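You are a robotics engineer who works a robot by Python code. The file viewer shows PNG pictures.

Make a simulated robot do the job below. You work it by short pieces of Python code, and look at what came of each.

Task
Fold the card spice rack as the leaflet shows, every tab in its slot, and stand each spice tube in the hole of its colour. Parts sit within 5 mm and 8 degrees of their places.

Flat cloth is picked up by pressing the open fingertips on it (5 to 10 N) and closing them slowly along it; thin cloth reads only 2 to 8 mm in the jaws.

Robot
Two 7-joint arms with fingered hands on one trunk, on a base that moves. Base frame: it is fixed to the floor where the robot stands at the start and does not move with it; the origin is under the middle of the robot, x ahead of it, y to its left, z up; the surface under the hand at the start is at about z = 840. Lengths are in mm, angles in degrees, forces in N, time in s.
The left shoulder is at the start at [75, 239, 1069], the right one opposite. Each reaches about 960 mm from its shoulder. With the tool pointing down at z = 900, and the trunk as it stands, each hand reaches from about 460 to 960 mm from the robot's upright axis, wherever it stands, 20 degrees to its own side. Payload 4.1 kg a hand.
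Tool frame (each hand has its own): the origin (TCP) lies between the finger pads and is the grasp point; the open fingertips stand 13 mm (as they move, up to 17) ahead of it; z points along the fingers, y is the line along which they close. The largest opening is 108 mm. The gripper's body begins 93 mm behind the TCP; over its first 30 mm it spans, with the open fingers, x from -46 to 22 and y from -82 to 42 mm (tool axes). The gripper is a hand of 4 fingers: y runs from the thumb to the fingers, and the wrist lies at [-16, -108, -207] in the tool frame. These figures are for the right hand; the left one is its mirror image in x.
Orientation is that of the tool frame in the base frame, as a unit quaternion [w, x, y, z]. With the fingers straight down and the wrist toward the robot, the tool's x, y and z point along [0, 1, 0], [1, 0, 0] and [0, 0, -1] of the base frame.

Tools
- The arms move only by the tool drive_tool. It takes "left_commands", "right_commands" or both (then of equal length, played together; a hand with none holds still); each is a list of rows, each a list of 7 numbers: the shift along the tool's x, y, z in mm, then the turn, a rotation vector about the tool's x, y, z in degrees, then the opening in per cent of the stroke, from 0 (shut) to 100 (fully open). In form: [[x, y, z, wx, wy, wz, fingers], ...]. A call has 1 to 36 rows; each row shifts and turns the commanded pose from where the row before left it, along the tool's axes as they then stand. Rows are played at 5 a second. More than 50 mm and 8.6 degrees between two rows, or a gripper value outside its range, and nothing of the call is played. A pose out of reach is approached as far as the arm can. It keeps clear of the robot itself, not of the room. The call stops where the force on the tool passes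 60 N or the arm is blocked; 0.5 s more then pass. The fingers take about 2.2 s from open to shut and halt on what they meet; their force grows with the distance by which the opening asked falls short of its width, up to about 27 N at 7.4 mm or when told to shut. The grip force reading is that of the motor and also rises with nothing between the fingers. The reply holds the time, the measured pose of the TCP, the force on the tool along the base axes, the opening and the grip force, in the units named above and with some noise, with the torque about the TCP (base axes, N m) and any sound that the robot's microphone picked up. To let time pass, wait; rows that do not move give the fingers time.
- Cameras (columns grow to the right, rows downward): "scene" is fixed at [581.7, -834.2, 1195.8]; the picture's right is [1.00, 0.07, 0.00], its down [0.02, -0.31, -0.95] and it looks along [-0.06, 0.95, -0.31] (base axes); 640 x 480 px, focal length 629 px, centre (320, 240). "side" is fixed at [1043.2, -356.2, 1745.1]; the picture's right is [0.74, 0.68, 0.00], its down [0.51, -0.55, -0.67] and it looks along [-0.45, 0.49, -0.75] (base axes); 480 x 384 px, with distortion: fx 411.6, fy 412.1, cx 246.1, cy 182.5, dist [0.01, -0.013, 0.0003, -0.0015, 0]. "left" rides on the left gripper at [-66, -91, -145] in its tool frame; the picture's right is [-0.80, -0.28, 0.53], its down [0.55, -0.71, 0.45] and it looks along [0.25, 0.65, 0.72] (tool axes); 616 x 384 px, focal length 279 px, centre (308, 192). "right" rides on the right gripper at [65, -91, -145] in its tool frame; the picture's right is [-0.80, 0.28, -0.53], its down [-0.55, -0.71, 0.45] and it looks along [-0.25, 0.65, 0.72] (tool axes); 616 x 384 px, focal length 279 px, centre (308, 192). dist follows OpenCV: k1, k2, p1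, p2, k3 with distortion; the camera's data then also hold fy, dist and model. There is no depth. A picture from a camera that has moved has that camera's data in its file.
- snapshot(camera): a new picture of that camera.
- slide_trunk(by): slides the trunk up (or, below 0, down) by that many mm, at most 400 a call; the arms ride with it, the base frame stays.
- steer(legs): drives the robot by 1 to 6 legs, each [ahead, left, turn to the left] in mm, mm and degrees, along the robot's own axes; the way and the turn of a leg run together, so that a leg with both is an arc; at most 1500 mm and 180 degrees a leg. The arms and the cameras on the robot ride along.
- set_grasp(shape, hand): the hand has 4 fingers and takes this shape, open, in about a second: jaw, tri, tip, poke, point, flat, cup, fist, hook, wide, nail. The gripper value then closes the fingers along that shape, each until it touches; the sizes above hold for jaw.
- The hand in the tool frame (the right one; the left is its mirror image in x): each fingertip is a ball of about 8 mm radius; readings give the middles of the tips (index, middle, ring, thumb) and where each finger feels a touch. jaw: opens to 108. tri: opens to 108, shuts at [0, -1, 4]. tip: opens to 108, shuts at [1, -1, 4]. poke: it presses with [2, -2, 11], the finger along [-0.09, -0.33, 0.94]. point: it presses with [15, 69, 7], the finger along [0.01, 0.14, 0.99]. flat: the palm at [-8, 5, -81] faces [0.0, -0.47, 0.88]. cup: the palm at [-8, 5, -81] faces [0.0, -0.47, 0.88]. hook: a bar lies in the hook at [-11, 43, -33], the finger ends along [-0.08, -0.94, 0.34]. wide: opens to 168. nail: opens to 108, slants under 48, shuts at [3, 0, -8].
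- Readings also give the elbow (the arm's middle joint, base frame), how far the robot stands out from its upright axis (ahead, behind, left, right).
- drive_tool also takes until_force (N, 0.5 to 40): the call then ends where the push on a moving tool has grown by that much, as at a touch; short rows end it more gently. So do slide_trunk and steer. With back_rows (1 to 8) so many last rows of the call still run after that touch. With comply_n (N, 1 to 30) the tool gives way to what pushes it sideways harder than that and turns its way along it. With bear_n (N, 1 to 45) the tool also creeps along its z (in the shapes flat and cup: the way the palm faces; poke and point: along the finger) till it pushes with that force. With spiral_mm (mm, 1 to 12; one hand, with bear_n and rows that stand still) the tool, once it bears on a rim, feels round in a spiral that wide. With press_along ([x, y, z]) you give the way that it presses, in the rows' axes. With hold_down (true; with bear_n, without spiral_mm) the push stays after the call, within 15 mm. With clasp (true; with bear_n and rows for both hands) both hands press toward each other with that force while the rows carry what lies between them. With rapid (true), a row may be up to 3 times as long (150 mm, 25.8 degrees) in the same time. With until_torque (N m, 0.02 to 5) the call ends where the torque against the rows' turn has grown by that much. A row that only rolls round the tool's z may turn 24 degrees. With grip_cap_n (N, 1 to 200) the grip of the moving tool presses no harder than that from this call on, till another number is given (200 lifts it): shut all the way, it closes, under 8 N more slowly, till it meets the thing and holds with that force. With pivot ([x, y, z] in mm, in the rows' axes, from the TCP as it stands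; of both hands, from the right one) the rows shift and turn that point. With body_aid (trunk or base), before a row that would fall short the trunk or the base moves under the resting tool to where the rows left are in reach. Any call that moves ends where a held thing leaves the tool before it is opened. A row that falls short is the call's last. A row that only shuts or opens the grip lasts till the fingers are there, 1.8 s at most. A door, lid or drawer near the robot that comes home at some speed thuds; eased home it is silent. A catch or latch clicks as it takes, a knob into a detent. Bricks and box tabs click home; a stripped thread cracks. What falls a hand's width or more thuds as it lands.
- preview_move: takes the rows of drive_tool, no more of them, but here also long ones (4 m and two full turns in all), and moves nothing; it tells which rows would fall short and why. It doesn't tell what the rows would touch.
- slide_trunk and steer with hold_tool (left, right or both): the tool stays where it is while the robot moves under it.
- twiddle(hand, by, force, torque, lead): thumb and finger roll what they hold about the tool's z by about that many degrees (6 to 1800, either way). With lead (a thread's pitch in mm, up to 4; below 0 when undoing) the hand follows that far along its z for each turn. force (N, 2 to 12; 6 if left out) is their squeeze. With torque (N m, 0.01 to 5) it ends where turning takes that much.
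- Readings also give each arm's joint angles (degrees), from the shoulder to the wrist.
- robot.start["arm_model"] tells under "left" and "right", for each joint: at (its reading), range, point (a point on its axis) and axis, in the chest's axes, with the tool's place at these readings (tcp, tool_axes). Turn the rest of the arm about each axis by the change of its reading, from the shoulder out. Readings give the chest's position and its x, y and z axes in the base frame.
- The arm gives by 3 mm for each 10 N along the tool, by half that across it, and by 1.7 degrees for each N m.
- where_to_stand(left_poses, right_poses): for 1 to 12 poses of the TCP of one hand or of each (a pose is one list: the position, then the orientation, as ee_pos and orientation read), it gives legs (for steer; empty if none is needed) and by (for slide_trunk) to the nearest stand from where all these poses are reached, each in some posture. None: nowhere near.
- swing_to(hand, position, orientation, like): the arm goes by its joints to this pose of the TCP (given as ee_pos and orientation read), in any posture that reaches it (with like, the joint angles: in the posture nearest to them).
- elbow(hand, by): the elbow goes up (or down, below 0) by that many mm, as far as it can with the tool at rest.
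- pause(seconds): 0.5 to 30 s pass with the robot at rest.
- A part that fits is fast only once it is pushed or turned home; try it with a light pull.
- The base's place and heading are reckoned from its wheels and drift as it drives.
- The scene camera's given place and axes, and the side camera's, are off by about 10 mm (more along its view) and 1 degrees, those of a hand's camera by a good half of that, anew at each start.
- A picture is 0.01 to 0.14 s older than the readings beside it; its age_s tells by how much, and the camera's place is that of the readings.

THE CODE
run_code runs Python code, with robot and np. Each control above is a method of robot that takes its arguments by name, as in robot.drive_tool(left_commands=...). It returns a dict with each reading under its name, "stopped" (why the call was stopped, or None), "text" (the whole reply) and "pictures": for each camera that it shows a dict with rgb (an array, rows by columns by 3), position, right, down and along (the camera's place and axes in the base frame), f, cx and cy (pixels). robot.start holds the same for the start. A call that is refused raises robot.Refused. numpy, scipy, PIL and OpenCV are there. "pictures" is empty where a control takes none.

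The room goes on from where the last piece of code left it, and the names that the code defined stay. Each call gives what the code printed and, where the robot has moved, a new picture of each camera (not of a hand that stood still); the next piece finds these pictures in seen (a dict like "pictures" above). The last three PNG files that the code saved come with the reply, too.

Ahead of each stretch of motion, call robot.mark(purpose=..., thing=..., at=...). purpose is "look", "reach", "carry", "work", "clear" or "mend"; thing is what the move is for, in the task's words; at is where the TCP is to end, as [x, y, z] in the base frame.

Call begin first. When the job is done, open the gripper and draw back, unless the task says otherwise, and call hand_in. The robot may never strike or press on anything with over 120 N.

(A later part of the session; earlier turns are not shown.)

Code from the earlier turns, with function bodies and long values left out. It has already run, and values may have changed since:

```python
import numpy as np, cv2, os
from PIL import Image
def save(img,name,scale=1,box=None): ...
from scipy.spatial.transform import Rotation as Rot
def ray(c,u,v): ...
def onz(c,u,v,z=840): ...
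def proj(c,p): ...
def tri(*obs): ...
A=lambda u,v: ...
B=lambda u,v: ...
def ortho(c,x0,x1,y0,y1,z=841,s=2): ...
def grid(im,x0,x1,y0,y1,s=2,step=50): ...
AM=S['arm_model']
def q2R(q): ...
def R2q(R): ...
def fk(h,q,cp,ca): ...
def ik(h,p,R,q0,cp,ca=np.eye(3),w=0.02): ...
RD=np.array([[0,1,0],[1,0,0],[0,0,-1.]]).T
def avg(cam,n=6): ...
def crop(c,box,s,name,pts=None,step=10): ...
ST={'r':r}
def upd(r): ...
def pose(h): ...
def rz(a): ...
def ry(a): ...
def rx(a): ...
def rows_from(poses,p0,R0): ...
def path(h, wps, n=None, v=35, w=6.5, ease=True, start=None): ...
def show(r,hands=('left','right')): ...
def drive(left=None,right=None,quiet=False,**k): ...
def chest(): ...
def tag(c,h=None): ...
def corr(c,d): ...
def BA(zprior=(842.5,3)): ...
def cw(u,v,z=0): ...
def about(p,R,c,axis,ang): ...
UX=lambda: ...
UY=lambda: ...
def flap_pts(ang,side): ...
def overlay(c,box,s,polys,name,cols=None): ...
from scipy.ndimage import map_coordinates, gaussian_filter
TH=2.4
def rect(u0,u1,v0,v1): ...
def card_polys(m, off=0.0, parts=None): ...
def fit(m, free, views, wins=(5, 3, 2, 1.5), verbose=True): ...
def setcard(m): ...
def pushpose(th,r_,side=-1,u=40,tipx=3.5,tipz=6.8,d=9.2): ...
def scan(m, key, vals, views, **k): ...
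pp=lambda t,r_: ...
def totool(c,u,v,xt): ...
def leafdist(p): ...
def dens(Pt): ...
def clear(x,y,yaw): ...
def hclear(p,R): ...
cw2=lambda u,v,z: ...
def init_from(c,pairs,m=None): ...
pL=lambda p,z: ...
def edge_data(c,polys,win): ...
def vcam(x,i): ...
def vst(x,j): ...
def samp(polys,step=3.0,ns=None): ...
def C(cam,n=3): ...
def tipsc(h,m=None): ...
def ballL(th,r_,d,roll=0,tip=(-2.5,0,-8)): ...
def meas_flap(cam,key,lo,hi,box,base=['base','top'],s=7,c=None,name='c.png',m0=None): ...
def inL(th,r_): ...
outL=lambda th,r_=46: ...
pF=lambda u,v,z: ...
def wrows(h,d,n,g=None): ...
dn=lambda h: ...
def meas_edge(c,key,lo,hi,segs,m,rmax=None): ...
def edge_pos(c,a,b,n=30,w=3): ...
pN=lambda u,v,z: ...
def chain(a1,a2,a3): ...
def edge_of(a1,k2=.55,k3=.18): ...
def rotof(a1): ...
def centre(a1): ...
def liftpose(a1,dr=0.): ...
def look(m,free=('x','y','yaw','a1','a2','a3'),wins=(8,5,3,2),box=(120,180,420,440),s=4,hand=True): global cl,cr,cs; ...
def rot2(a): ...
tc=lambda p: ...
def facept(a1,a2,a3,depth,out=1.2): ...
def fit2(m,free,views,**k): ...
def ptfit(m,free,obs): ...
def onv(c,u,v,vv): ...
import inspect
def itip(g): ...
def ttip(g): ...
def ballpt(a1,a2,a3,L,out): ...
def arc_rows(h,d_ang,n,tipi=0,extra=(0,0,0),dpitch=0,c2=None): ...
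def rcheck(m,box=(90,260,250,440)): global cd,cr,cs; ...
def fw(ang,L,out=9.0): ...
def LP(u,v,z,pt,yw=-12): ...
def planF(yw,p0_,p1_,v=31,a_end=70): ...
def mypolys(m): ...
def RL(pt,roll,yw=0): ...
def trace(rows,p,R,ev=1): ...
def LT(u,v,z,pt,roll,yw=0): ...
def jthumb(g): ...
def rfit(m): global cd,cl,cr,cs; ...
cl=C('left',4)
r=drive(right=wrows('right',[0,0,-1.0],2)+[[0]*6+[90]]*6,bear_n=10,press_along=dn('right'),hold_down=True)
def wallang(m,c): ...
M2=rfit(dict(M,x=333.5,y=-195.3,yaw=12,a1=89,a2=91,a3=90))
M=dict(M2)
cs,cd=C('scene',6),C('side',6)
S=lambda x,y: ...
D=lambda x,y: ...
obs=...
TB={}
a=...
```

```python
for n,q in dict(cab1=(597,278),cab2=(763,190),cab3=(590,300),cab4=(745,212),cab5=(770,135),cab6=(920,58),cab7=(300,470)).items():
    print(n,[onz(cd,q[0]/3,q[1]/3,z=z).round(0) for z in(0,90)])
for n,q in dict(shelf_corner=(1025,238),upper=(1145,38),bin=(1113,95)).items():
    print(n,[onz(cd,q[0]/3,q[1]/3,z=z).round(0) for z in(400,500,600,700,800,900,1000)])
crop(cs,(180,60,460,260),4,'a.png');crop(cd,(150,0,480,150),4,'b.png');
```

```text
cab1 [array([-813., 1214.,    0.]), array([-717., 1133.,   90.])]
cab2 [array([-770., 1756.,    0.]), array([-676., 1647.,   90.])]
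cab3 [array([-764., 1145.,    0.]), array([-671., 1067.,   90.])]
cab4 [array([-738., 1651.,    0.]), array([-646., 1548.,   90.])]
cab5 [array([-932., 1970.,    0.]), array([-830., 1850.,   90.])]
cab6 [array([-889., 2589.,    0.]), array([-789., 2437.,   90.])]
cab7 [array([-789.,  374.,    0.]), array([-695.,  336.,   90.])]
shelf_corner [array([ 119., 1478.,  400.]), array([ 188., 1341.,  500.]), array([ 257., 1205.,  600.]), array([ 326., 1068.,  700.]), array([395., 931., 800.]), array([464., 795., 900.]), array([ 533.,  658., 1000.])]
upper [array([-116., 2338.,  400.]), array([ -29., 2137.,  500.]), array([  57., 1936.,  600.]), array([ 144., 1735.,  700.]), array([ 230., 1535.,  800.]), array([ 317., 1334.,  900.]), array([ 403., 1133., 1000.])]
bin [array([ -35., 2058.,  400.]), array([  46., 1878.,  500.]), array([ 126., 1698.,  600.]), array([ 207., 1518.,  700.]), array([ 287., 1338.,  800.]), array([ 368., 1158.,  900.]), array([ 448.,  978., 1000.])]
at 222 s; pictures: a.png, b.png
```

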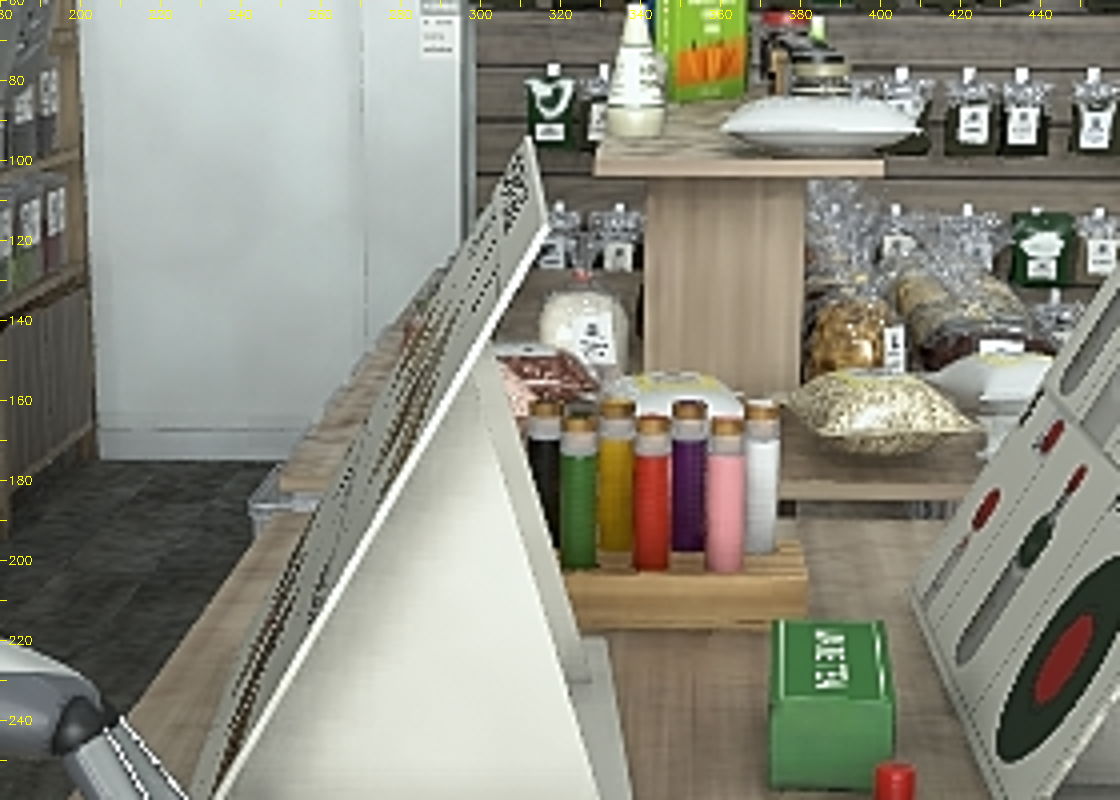

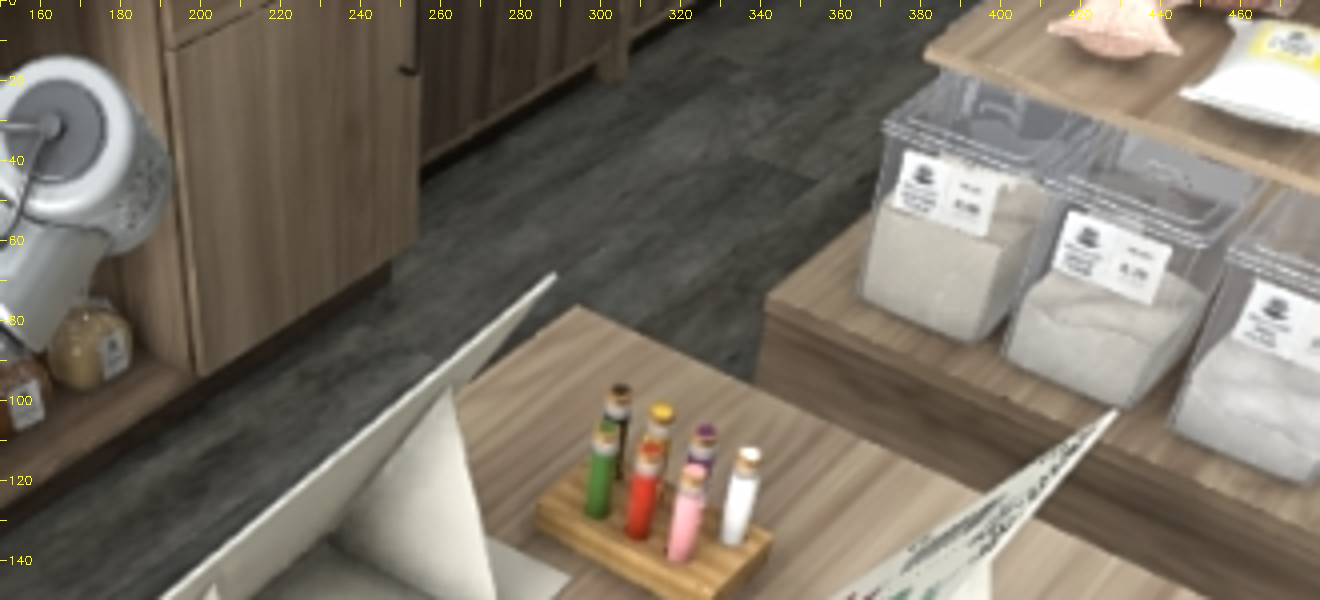

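```python
pl,Rl=pose('left');ql=np.array(ST['r']['left_joint angles'])
Ro=rz(M['yaw']);Oo=np.array([M['x'],M['y'],0.])
gp=Ro.T@(pl-Oo);gR=Ro.T@Rl;print('grasp in card frame',gp)
def rackpose(cx,cy,yaw):
    R=rz(yaw);O=np.array([cx,cy,0])-R@[39.8,0,0];return O,R
On,Rn=rackpose(455,686,-83)
HV=dict(red=93,yellow=62,green=31,white=0,black=-31,pink=-62,purple=-93)
tg=[(On+Rn@gp,Rn@gR)]
for k in('pink','white','green','black'):
    for z in(938,1055): tg.append((np.r_[TB[k][:2],z],rz(-60)@RD))
for k in('red','purple'):
    for z in(936,1050): tg.append((On+Rn@[39.8,HV[k],z],rz(-70)@RD))
rg=np.array(AM['left']['range'])
for bx,by,hd in[(-170,450,0),(-170,560,0),(-170,560,-12),(-170,650,-12),(-170,650,-25),(-170,750,-25),(-200,750,-35)]:
  for cz in(1180,):
    cp=np.array([bx,by,cz]);ca=rz(hd).T;q=np.array([70,40,-90,90,30,-70,60.]);errs=[];mg=[];el=[]
    for p,R in tg:
        qq,e=ik('left',p,R,q,cp,ca);errs.append(e);mg.append(np.minimum(qq-rg[:,0],rg[:,1]-qq));el.append(qq[3])
    print((bx,by,hd,cz),'err',np.round(max(errs),1),'margins',np.min(mg,0).round(0),'j4',np.round([min(el),max(el)]))
w=robot.where_to_stand(left_poses=[[*map(float,p),*map(float,R2q(R))] for p,R in tg[:12]]);print(w['text'] if isinstance(w,dict) else w)
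```

```text
grasp in card frame [ 37.   91.5 872.1]
(-170, 450, 0, 1180) err 0.1 margins [ 94.  58.  78.  17.  58.  20. 109.] j4 [ 44. 127.]
(-170, 560, 0, 1180) err 0.0 margins [ 89.  53.  71.  15.  66.  28. 121.] j4 [ 54. 129.]
(-170, 560, -12, 1180) err 0.0 margins [ 92.  57.  60.   6.  62.  32. 128.] j4 [ 72. 138.]
(-170, 650, -12, 1180) err 0.0 margins [ 89.  61.  61.   7.  65.  37. 134.] j4 [ 74. 137.]
(-170, 650, -25, 1180) err 4.6 margins [ 83.  50.  66.   2.  61.   3. 125.] j4 [ 87. 142.]
(-170, 750, -25, 1180) err 0.0 margins [ 89.  68.  62.   4.  65.  47. 122.] j4 [ 86. 140.]
(-200, 750, -35, 1180) err 0.1 margins [ 93.  52.  58.   2.  62.  46. 121.] j4 [ 86. 142.]
legs: [[300.0, 375.0, 0.0]]
by: 0.0
at 222 s; pictures: scene, side
```

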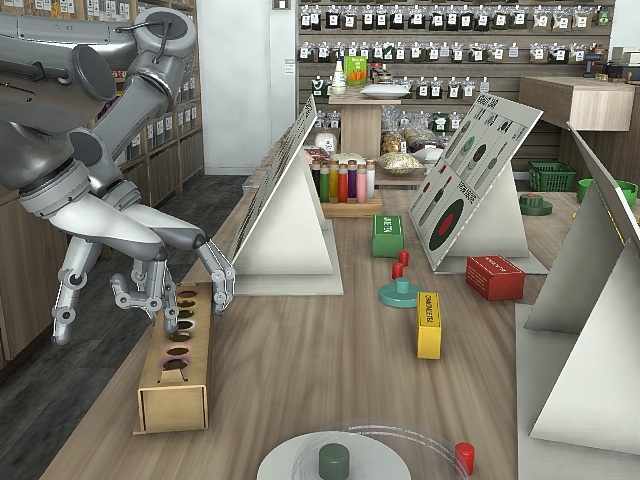

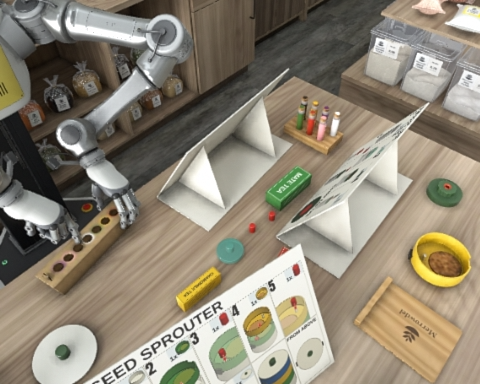

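```python
pr,Rr=pose('right')
Rpark=rz(10)@ry(6)@RD;ppark=np.array([235,-420,990.])
rr=path('right',[(pr+[0,0,18],Rr,90),(pr+[-12,-25,55],Rr,90),(ppark,Rpark,90)],v=30)
print(len(rr),robot.preview_move(right_commands=rr)['text'].split('\n')[0])
robot.mark(purpose='clear',thing='top of the spice rack',at=ppark.tolist())
r=drive(right=rr,left=[[0]*6+[49]]*len(rr),grip_cap_n=12)
cs=C('scene',3);cl=C('left',2)
m=fit(M,['x','y','yaw','a1','a2'],[(cs,['top','back','fR'],TH)],wins=(4,3,2,1.5));print(wallang(m,cs))
crop(cs,(115,260,255,440),7,'a.png');
```

```text
11 every row is in reach
t 225.7 stopped None
left [ 347.6 -100.6  873.3] z [0.17, -0.24, -0.95] F [1.0, 0.7, -0.2] w 59.6 g 12.1 elbow [226.3, 247.4, 1192.7] q [82.0, 47.9, -112.0, 132.9, 15.6, -79.1, 144.1]
   tips [[387.1, -100.5, 876.4], [385.2, -82.2, 871.1], [380.7, -64.9, 870.3], [312.4, -107.4, 865.0]]
right [ 233.9 -420.3  990.5] z [-0.12, -0.03, -0.99] F [0.0, 0.1, 0.7] w 100.9 g 0.0 elbow [27.7, -744.0, 1293.7] q [83.1, 90.6, -79.2, 136.4, -107.4, 62.6, -118.7]
   tips [[289.2, -412.0, 978.1], [237.2, -429.2, 1042.1], [237.9, -446.0, 1051.1], [180.4, -436.9, 993.3]]
  > left_touch: [[-8.6, 33.7, 3.9], [10.4, 33.9, 3.5], [27.4, 33.7, -0.7], [3.9, -30.5, 3.7]]
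  > left joints allow a turn about the tool's z of: [360.0, -50.0]
  > right joints allow a turn about the tool's z of: [320.0, -30.0]
{'x': 331.26, 'y': -196.13, 'yaw': 12.33, 'a1': 89.19, 'a2': 89.09} n [229] med 0.32
91.25
at 226 s; pictures: scene, right, side, a.png
```

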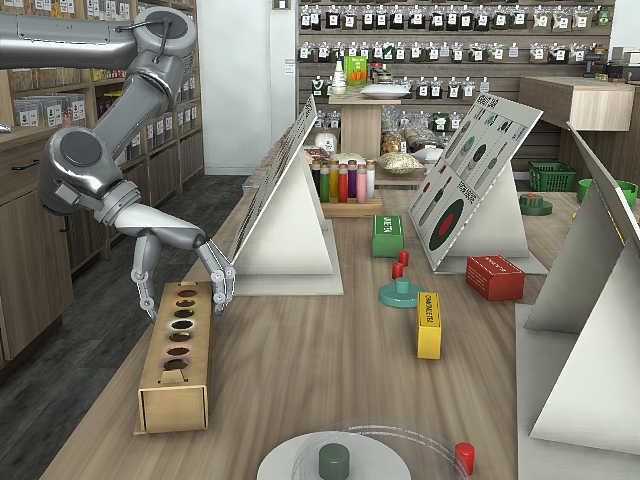

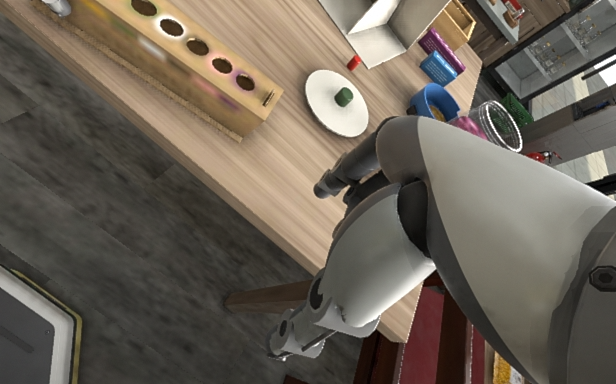

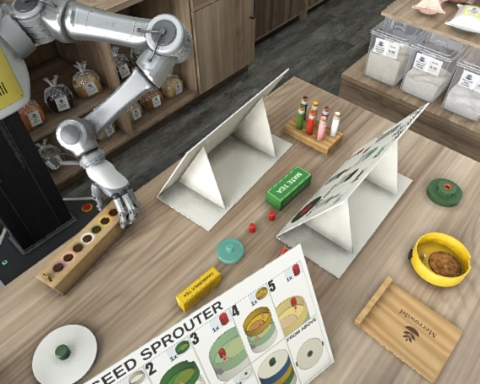

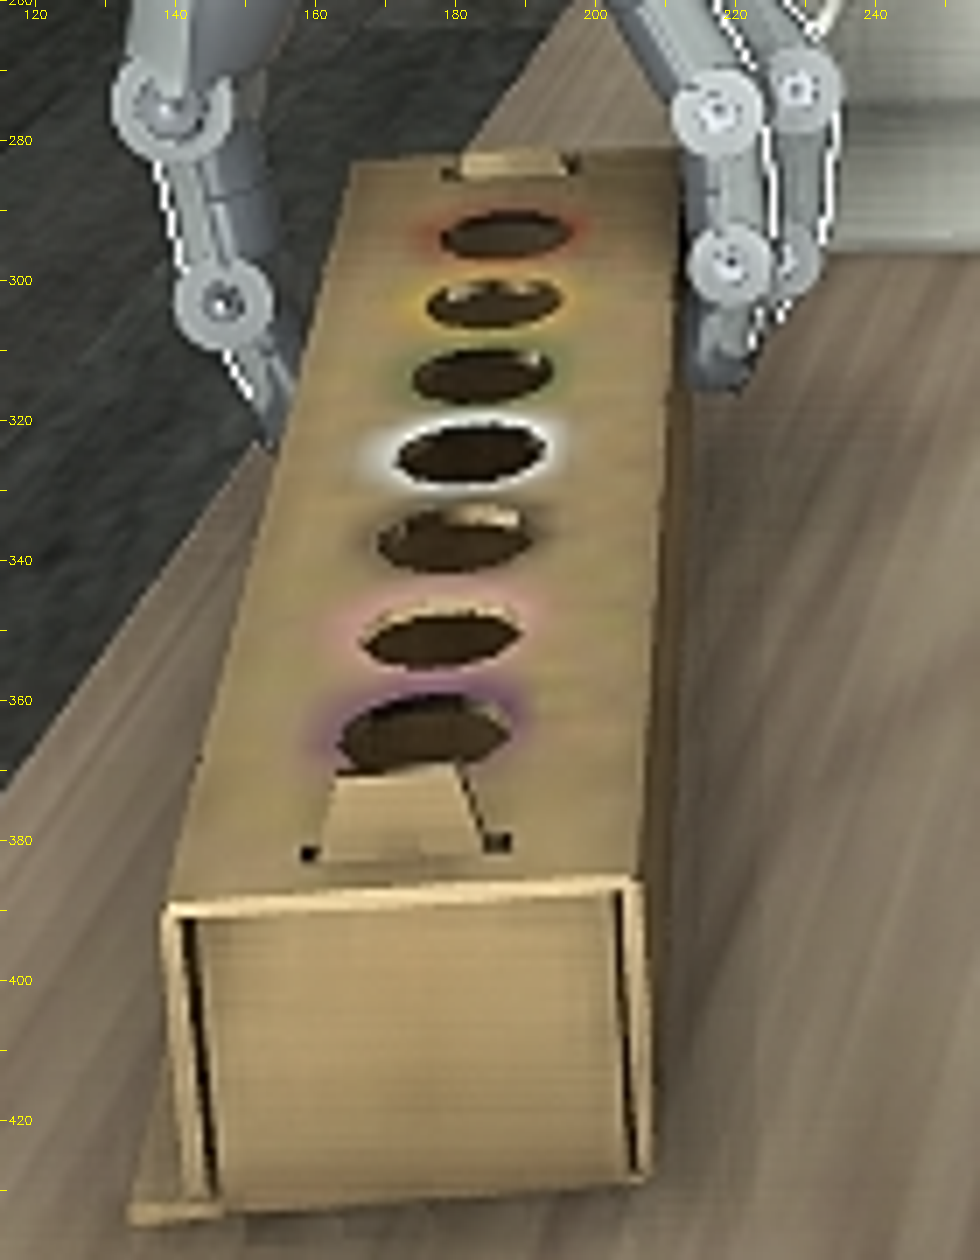

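```python
M.update(x=m['x'],y=m['y'],yaw=m['yaw'],a1=89.2,a2=90.3,a3=90.3);setcard(M)
pl,Rl=pose('left');Ro=rz(M['yaw']);Oo=np.array([M['x'],M['y'],0.]);gp=Ro.T@(pl-Oo);gR=Ro.T@Rl
CL_hold=C('left',3)
RK=np.array([[u,v,z] for u in(0,71) for v in np.linspace(-135,135,10) for z in(840,894)]);RKt=(RK-gp)@gR   # rack points in tool frame
Rc=rz(0)@gR;pc=np.array([333,-105,1078.])
rows=path('left',[(pl+[0,0,25],Rl,49),(pc,Rc,49)],v=28)
print(len(rows),robot.preview_move(left_commands=rows)['text'].split('\n')[0])
HP=np.array([[x,y,z] for x in(-20,40) for y,z in[(48,8),(62,-25),(62,-45),(40,-90),(-50,-30),(-60,-60)]]+[[-66,-91,-145],[16,-108,-207]])
def clr(p,R): return round(min(leafdist(p+R@h) for h in RKt)),round(min(leafdist(p+R@h) for h in HP))
print([clr(pc+np.array([14,690,0])*s,Rc) for s in np.linspace(0,1,11)])
print('right',[round(leafdist(np.array([297,-412,978])+np.array([14,690,0])*s)) for s in np.linspace(0,1,6)])
p0=pc+[14,690,0];On,Rn=rackpose(455,686,-83);pe=On+Rn@gp;Re=Rn@gR;print(pe)
def setpath(p0,R0,pe,Re):
    return [(np.array([p0[0]+45,p0[1]+65,1068]),rz(-32)@gR,49),(np.array([470,pe[1]+5,1030]),rz(-66)@gR,49),(np.array([pe[0]-15,pe[1]+3,965]),rz(-81)@gR,49),(pe+[0,0,15],Re,49)]
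rows2=path('left',setpath(p0,Rc,pe,Re),v=28,w=6,start=(p0,Rc));p,R=p0,Rc;q=np.array(ST['r']['left_joint angles']);cp=np.array([-186,524,1180.])
for rw in rows2:
    p=p+R@rw[:3];R=R@Rot.from_rotvec(np.radians(rw[3:6])).as_matrix();q,e=ik('left',p,R,q,cp);pts=p+RKt@R.T
    dt=min(np.linalg.norm(pts-np.r_[t[:2],z],axis=1).min() for t in TB.values() for z in(900,925,950))
    print(p.round(0),clr(p,R),round(dt),q.round(0),round(e,1))
```

```text
10 every row is in reach
[(135, 139), (94, 95), (84, 82), (77, 75), (69, 68), (62, 61), (55, 54), (48, 47), (44, 47), (44, 59), (42, 113)]
right [464, 332, 207, 117, 100, 85]
[543.7 700.4 873.3]
[ 350.  591. 1078.] (45, 116) 124 [ 125.   63. -127.  142.   35.  -48.  135.] 0.0
[ 354.  598. 1077.] (48, 119) 122 [ 125.   65. -128.  141.   34.  -44.  131.] 0.0
[ 358.  607. 1077.] (52, 123) 120 [ 124.   67. -129.  139.   32.  -39.  127.] 0.0
[ 364.  615. 1076.] (58, 127) 118 [ 124.   69. -130.  137.   31.  -33.  122.] 0.0
[ 370.  625. 1074.] (64, 131) 115 [ 123.   70. -132.  135.   31.  -26.  116.] 0.0
[ 378.  634. 1072.] (71, 136) 113 [ 124.   71. -134.  132.   31.  -19.  111.] 0.0
[ 386.  644. 1070.] (79, 142) 111 [ 125.   70. -138.  128.   31.  -11.  106.] 0.0
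[ 396.  654. 1067.] (88, 148) 109 [ 126.   69. -141.  124.   31.   -2.  102.] 0.0
[ 406.  665. 1063.] (99, 156) 107 [ 126.   68. -145.  118.   29.    7.   99.] 0.0
[ 418.  677. 1059.] (112, 164) 106 [ 123.   67. -145.  112.   23.   17.  101.] 0.0
[ 431.  689. 1052.] (126, 172) 105 [ 121.   65. -145.  105.   21.   25.   99.] 0.0
[ 445.  698. 1045.] (140, 180) 104 [ 118.   63. -145.   98.   20.   34.   96.] 0.0
[ 459.  704. 1037.] (153, 185) 103 [ 115.   60. -144.   91.   19.   42.   93.] 0.0
[ 474.  705. 1027.] (162, 188) 98 [ 112.   56. -144.   83.   19.   49.   90.] 0.0
[ 493.  705. 1012.] (166, 192) 90 [ 108.   52. -143.   75.   20.   55.   88.] 0.0
[512. 704. 993.] (171, 200) 85 [ 103.   47. -143.   65.   20.   62.   86.] 0.0
[525. 704. 973.] (180, 207) 88 [  99.   43. -143.   55.   21.   69.   84.] 0.0
[532. 703. 954.] (185, 214) 89 [  96.   40. -143.   50.   22.   72.   83.] 0.0
[537. 702. 936.] (184, 221) 88 [  93.   38. -144.   45.   23.   74.   82.] 0.0
[541. 702. 919.] (185, 227) 88 [  90.   36. -144.   41.   24.   75.   81.] 0.0
[543. 701. 902.] (185, 233) 87 [  88.   34. -144.   37.   25.   76.   81.] 0.0
[544. 700. 888.] (186, 237) 87 [  86.   32. -145.   34.   25.   77.   81.] 0.0
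at 226 s; pictures: scene, side
```

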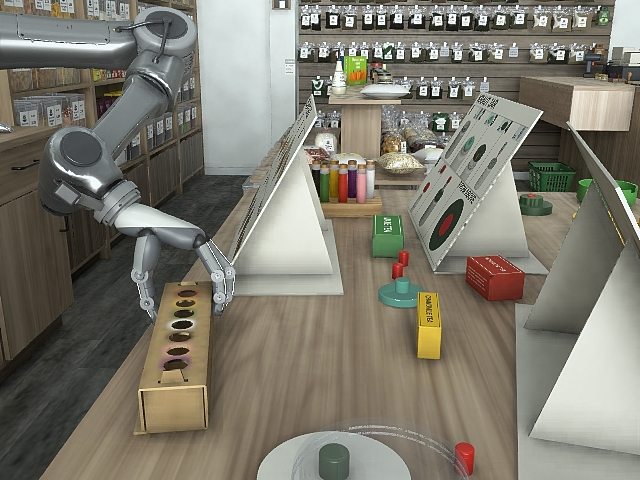

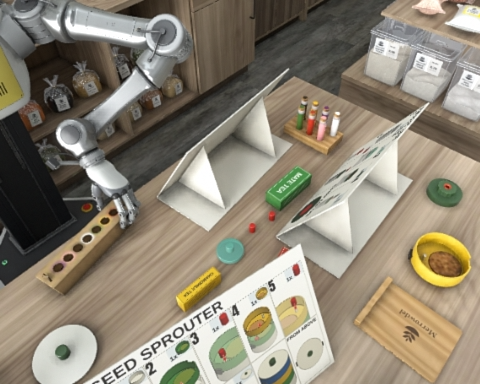

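```python
On,Rn=rackpose(442,686,-83);pe=On+Rn@gp;Re=Rn@gR
robot.mark(purpose='carry',thing='spice rack',at=pe.tolist())
r=drive(left=rows)
cs=C('scene',3);cl=C('left',3);cd=C('side',2)
p,R=pose('left');T=lambda pl_:p+((pl_-Oo)@Ro-gp)@gR@R.T
overlay(cs,(60,20,340,300),4,[T(x) for x in card_polys(M,TH,['top','front','back'])],'a.png',[(255,0,0)])
overlay(cl,(200,60,616,384),3,[T(x) for x in card_polys(M,TH,['top','front'])],'b.png',[(255,0,0)]);
```

```text
t 228.3 stopped None
left [ 333.9 -102.6 1079. ] z [0.11, -0.27, -0.96] F [0.7, 0.4, 0.2] w 59.3 g 12.2 elbow [151.2, 289.8, 1373.4] q [112.0, 64.5, -106.9, 144.4, 44.0, -62.0, 127.3]
   tips [[372.5, -111.2, 1082.0], [373.1, -93.4, 1075.8], [374.0, -75.0, 1075.9], [298.1, -101.5, 1070.8]]
  > left_touch: [[-8.6, 34.6, 4.0], [10.9, 34.4, 3.4], [26.4, 34.3, -1.2], [3.9, -29.7, 3.7]]
  > left joints allow a turn about the tool's z of: [360.0, -130.0]
at 228 s; pictures: scene, left, side, a.png, b.png
```

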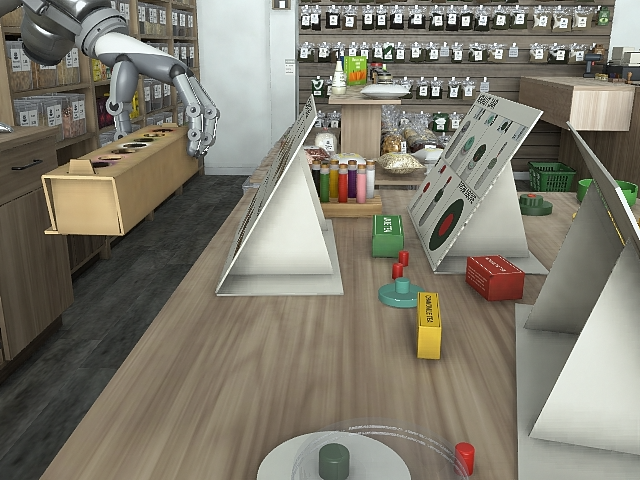

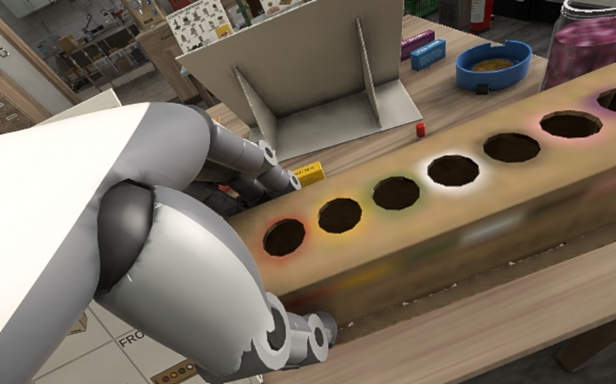

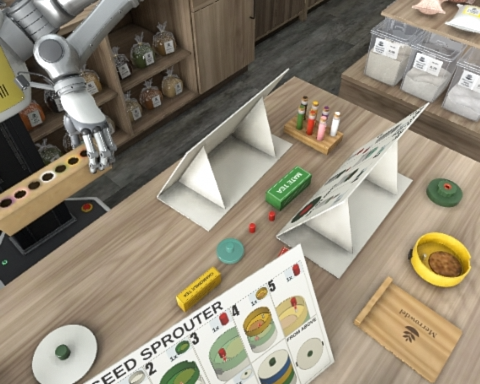

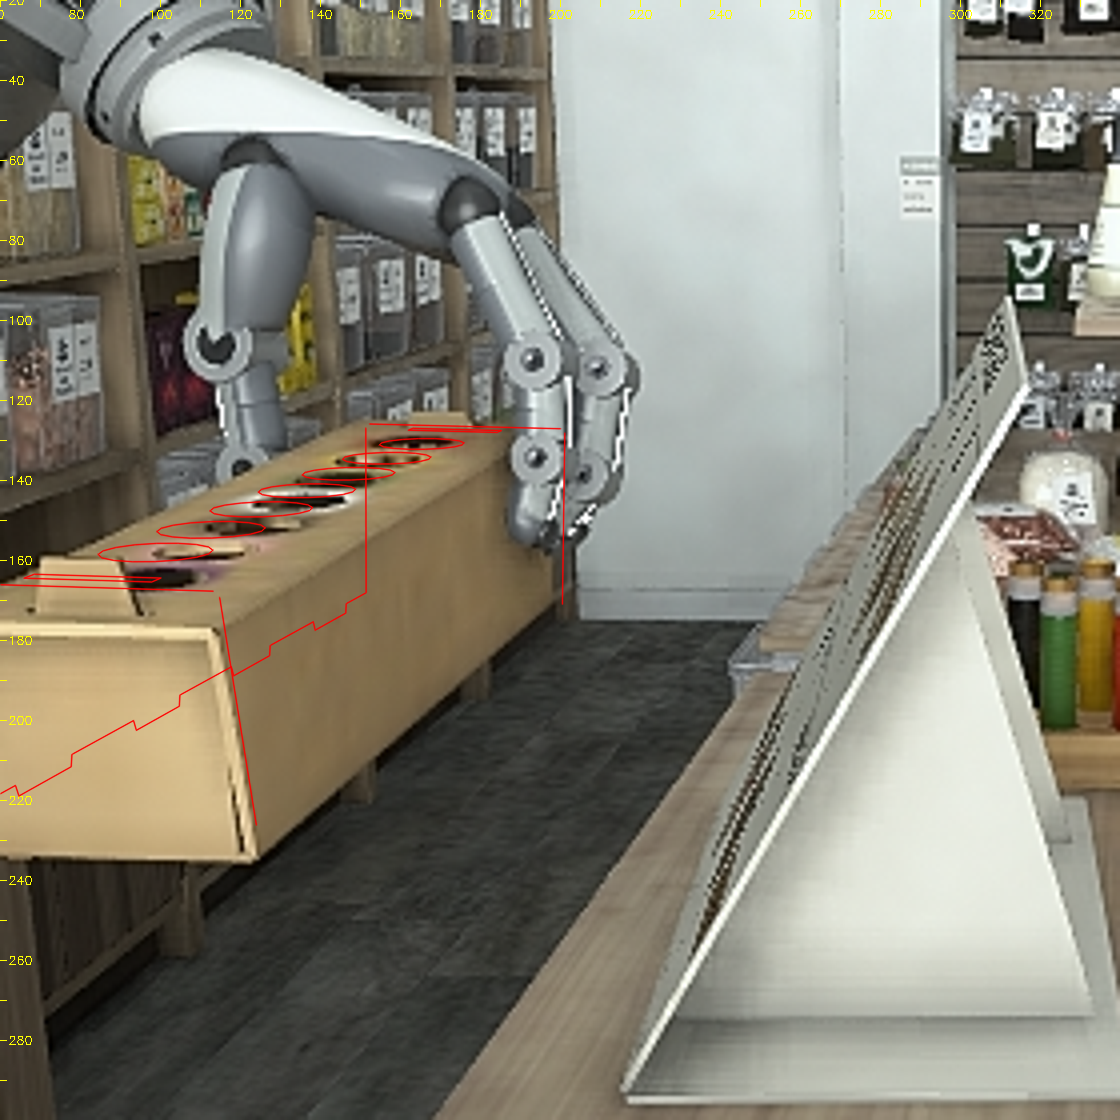

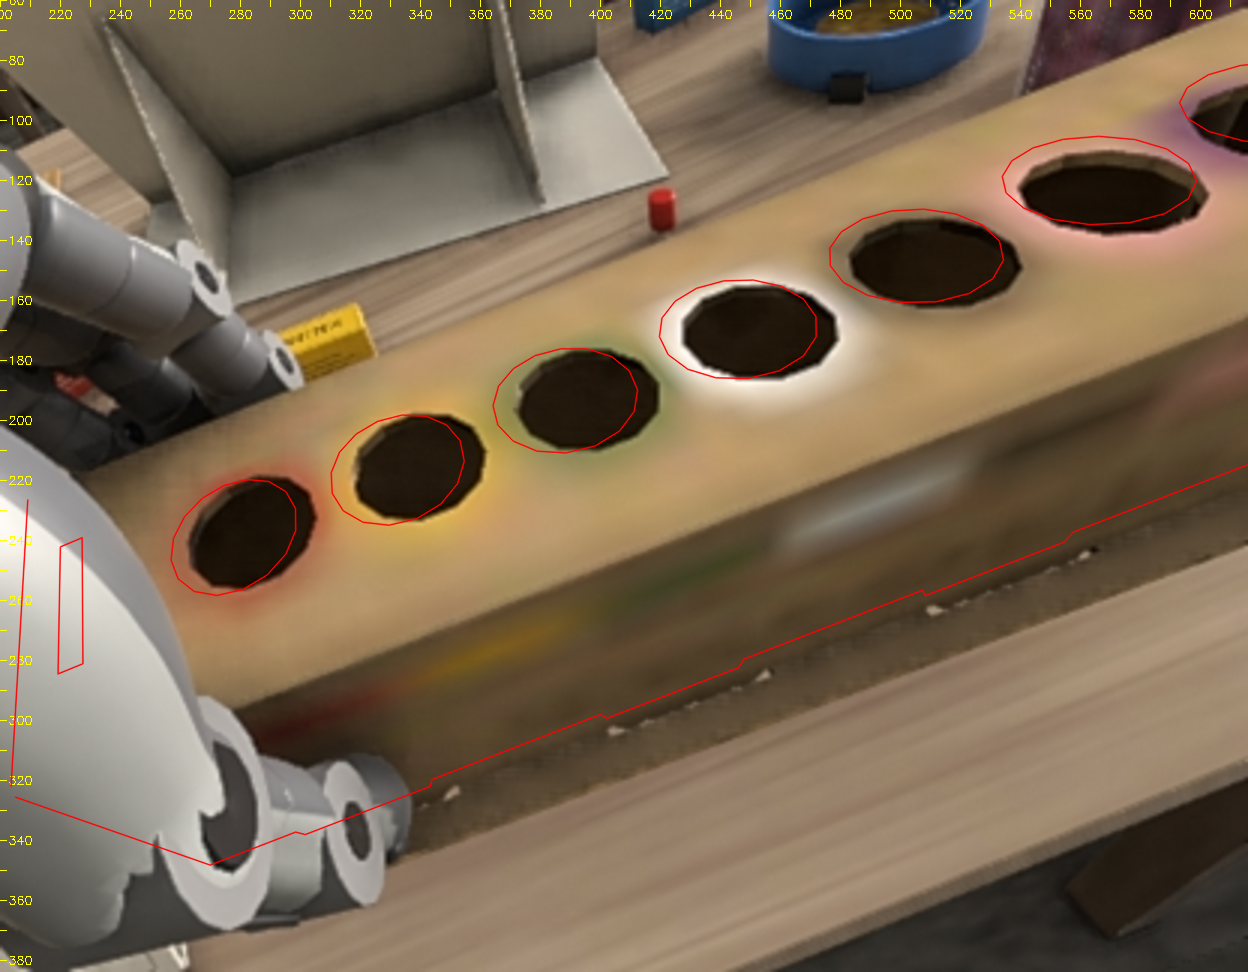

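```python
r=upd(robot.steer(legs=[[12,690,0]]));show(r);print(r['robot x, y, heading'],r['chest position'])
cs=C('scene',3);cl=C('left',3);cd=C('side',3);cr=C('right',3)
```

```text
t 232.8 stopped None
left [ 343.6  598.7 1079. ] z [0.12, -0.27, -0.96] F [0.1, -0.2, -0.3] w 59.2 g 11.9 elbow [154.9, 985.3, 1374.4] q [112.0, 64.4, -106.9, 144.3, 44.0, -62.0, 127.3]
   tips [[382.3, 590.8, 1082.0], [382.5, 608.5, 1076.7], [383.8, 626.1, 1075.2], [307.7, 599.3, 1070.8]]
right [247.5 281.9 988.5] z [-0.12, -0.03, -0.99] F [-0.2, 0.9, 0.0] w 100.9 g 0.0 elbow [45.7, -45.0, 1292.7] q [83.7, 91.0, -78.6, 136.2, -106.0, 63.1, -119.5]
   tips [[302.7, 290.9, 976.1], [250.9, 273.0, 1040.1], [251.9, 256.2, 1049.1], [194.2, 264.6, 991.3]]
  > left_touch: [[-8.8, 34.2, 4.3], [9.3, 34.5, 2.7], [27.3, 34.3, -0.6], [3.9, -29.7, 4.0]]
[-192.8, 531.3, 0.9] [-188.9, 529.2, 1175.3]
at 233 s; pictures: scene, right, left, side
```

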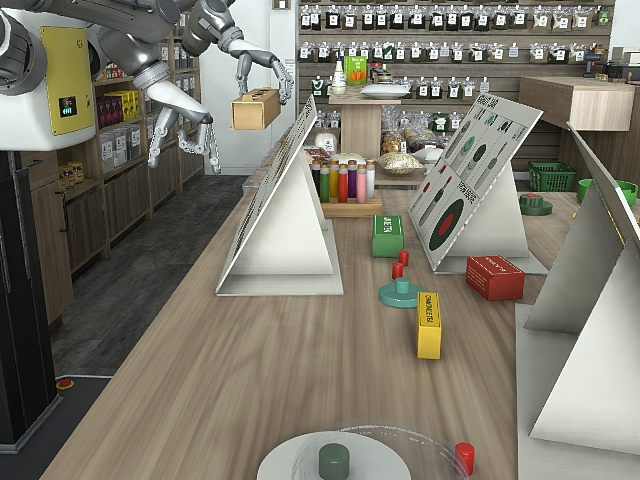

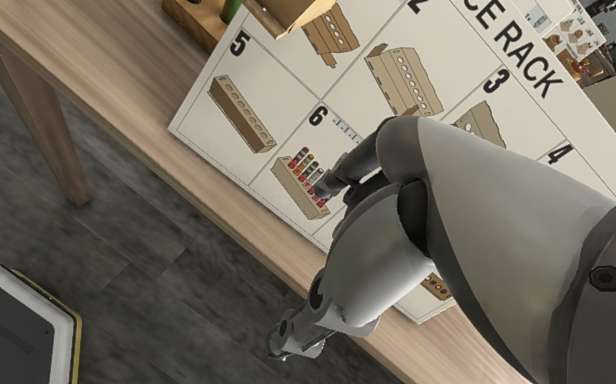

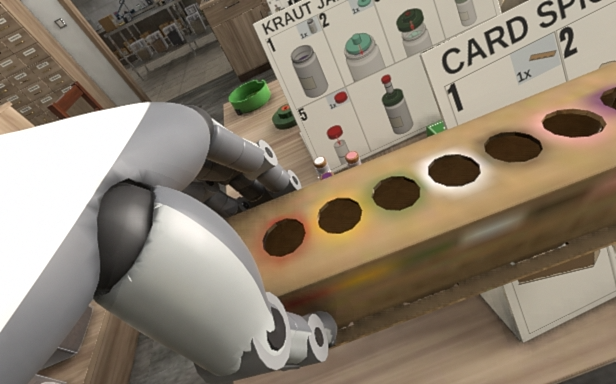

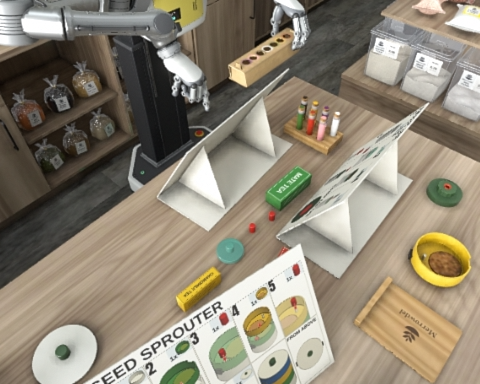

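```python
def tipsw(h):
    p,R=pose(h);return np.array([p+R@np.array(t) for t in ST['r'][h+'_fingertips']])
tw=np.vstack([tipsw('left'),tipsw('right')])
a=crop(cs,(140,30,330,190),6,None,pts=proj(cs,tw));b=crop(cd,(150,0,340,130),6,None,pts=proj(cd,tw));Image.fromarray(np.vstack([a,b])).save('a.png')
LC=np.array([[314,451,843],[357,33,843],[464,466,1101.]]);tp=np.array(list(TB.values()))
crop(cl,(280,20,616,384),3,'b.png',pts=proj(cl,np.vstack([LC,tp])));crop(cr,(100,0,460,340),3,'c.png',pts=proj(cr,np.vstack([LC,tp])));
```

```text
at 233 s; pictures: a.png, b.png, c.png
```

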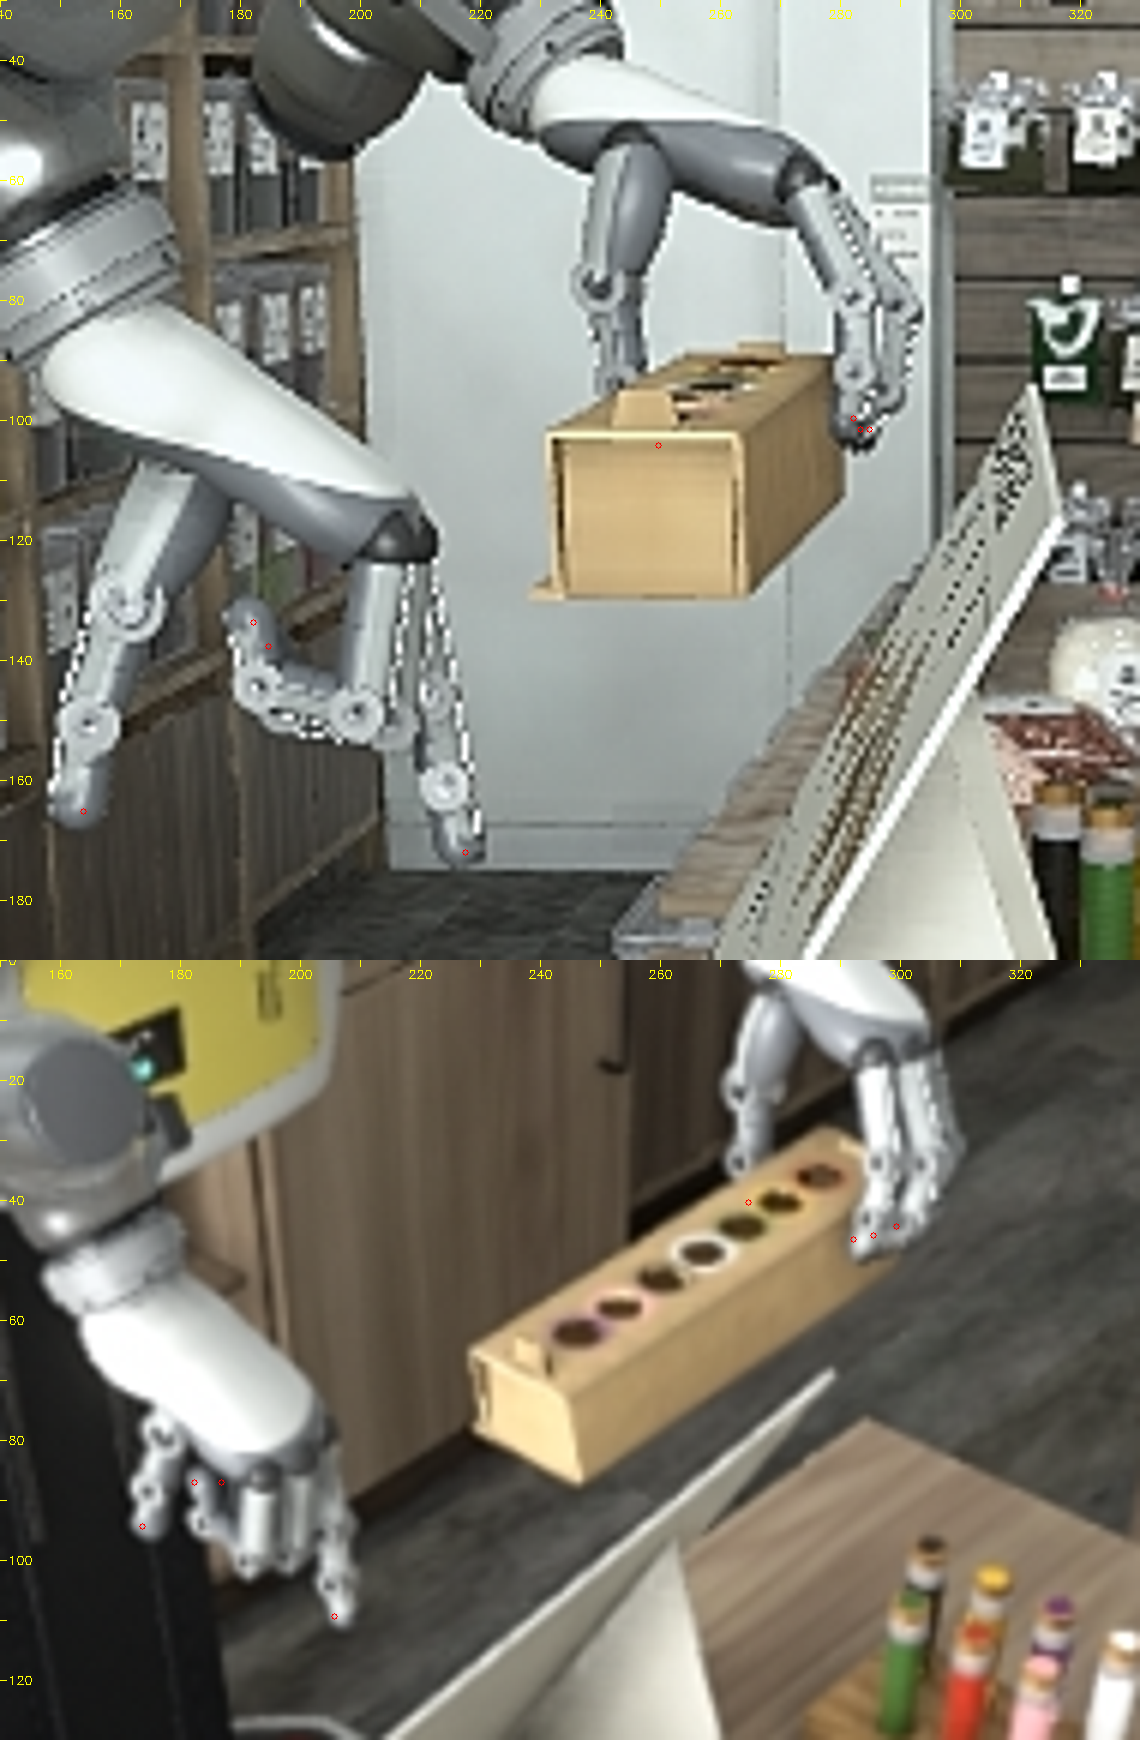

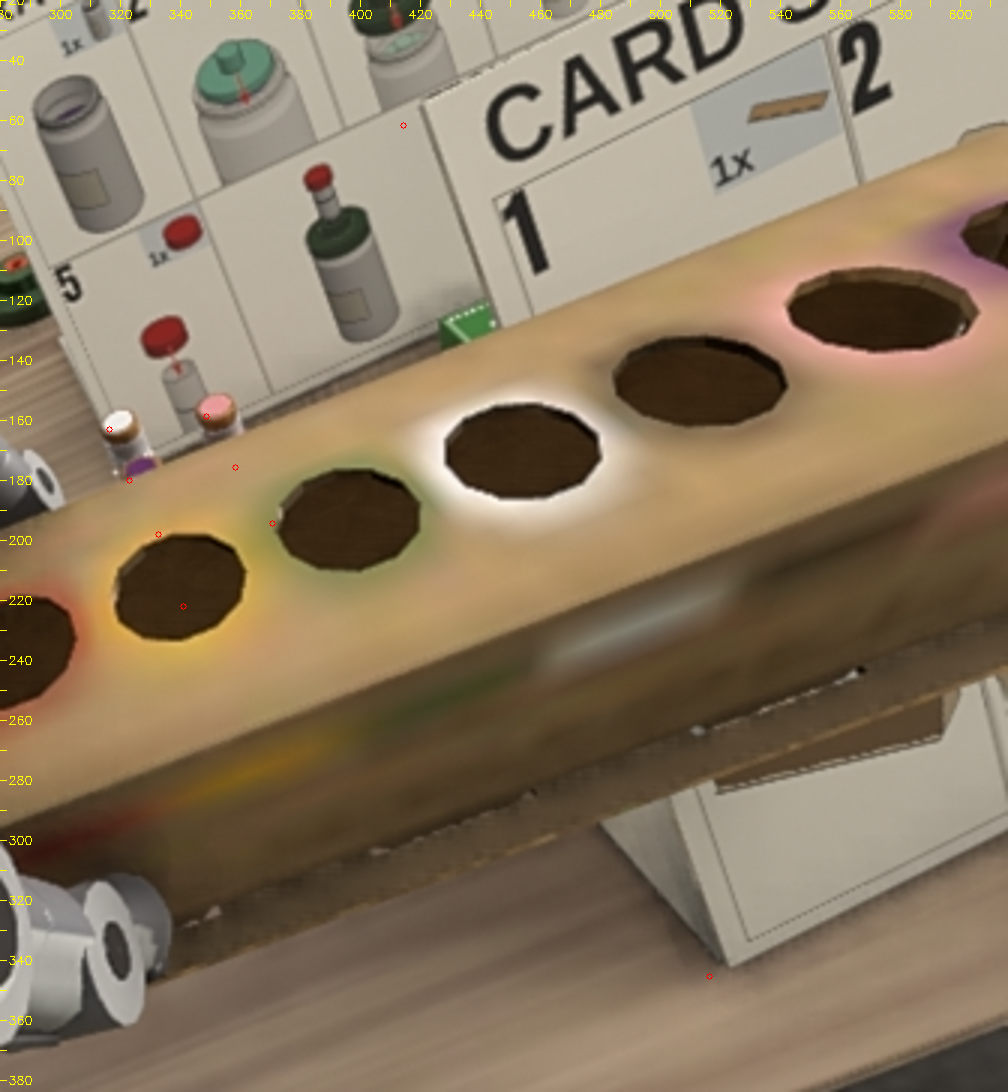

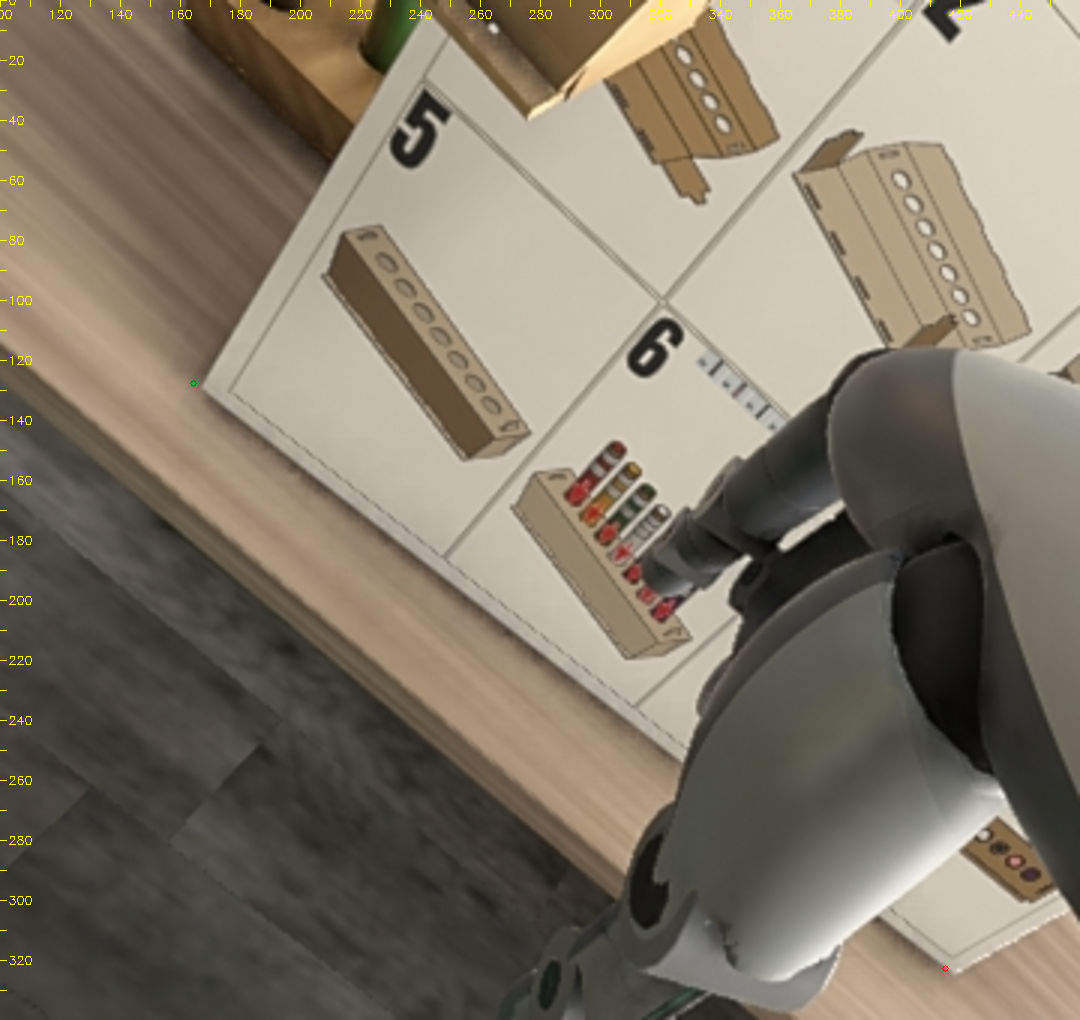

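```python
pl,Rl=pose('left');On,Rn=rackpose(442,684,-83);pe=On+Rn@gp;Re=Rn@gR
w=[(np.array([pl[0]+42,pl[1]+52,1066]),rz(-32)@gR,49),(np.array([460,pe[1]+3,1020]),rz(-67)@gR,49),(np.array([pe[0]-12,pe[1]+2,955]),rz(-81)@gR,49),(pe+[0,0,12],Re,49)]
rows=path('left',w,v=28,w=6)
pv=robot.preview_move(left_commands=rows+[[*map(float,Re.T@[0,0,-14]),0,0,0,49]])['text'];print(len(rows),pv)
p,R=pl,Rl
for rw in rows[::1]:
    p=p+R@rw[:3];R=R@Rot.from_rotvec(np.radians(rw[3:6])).as_matrix();pts=p+RKt@R.T
    print(clr(p,R),round(min(np.linalg.norm(pts-np.r_[t[:2],z],axis=1).min() for t in TB.values() for z in(900,925,950))),end='; ')
if pv.startswith('every'):
    r=drive(left=rows)
    cd=C('side',3);cl=C('left',3);crop(cd,(250,30,400,170),7,'a.png')
```

```text
22 every row is in reach
left fingertips at the last pose, as now bent (base frame): [[526.0, 657.0, 874.0], [543.0, 659.0, 869.0], [561.0, 661.0, 867.0], [527.0, 732.0, 863.0]]
(48, 129) 128; (52, 130) 126; (57, 132) 125; (63, 135) 122; (69, 137) 120; (76, 140) 117; (83, 144) 114; (92, 148) 111; (102, 155) 109; (113, 161) 106; (126, 168) 104; (139, 175) 102; (152, 180) 100; (162, 183) 96; (165, 186) 90; (169, 193) 85; (176, 201) 85; (183, 208) 87; (183, 214) 86; (183, 220) 87; (184, 226) 86; (185, 230) 86; t 237.7 stopped None
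left [530.5 696.8 885.1] z [-0.26, -0.15, -0.95] F [-0.5, 0.1, -0.8] w 59.2 g 11.7 elbow [254.2, 900.2, 1154.9] q [78.7, 39.1, -76.4, 49.0, 138.1, -74.1, -62.8]
   tips [[527.0, 657.4, 888.3], [544.5, 659.4, 883.7], [562.2, 661.3, 882.2], [527.0, 732.4, 876.7]]
  > left_touch: [[-8.4, 33.8, 4.3], [9.8, 32.6, 2.8], [26.9, 34.9, -2.0], [4.0, -29.7, 3.9]]
  > left joints allow a turn about the tool's z of: [10.0, -80.0]
at 238 s; pictures: scene, left, side, a.png
```

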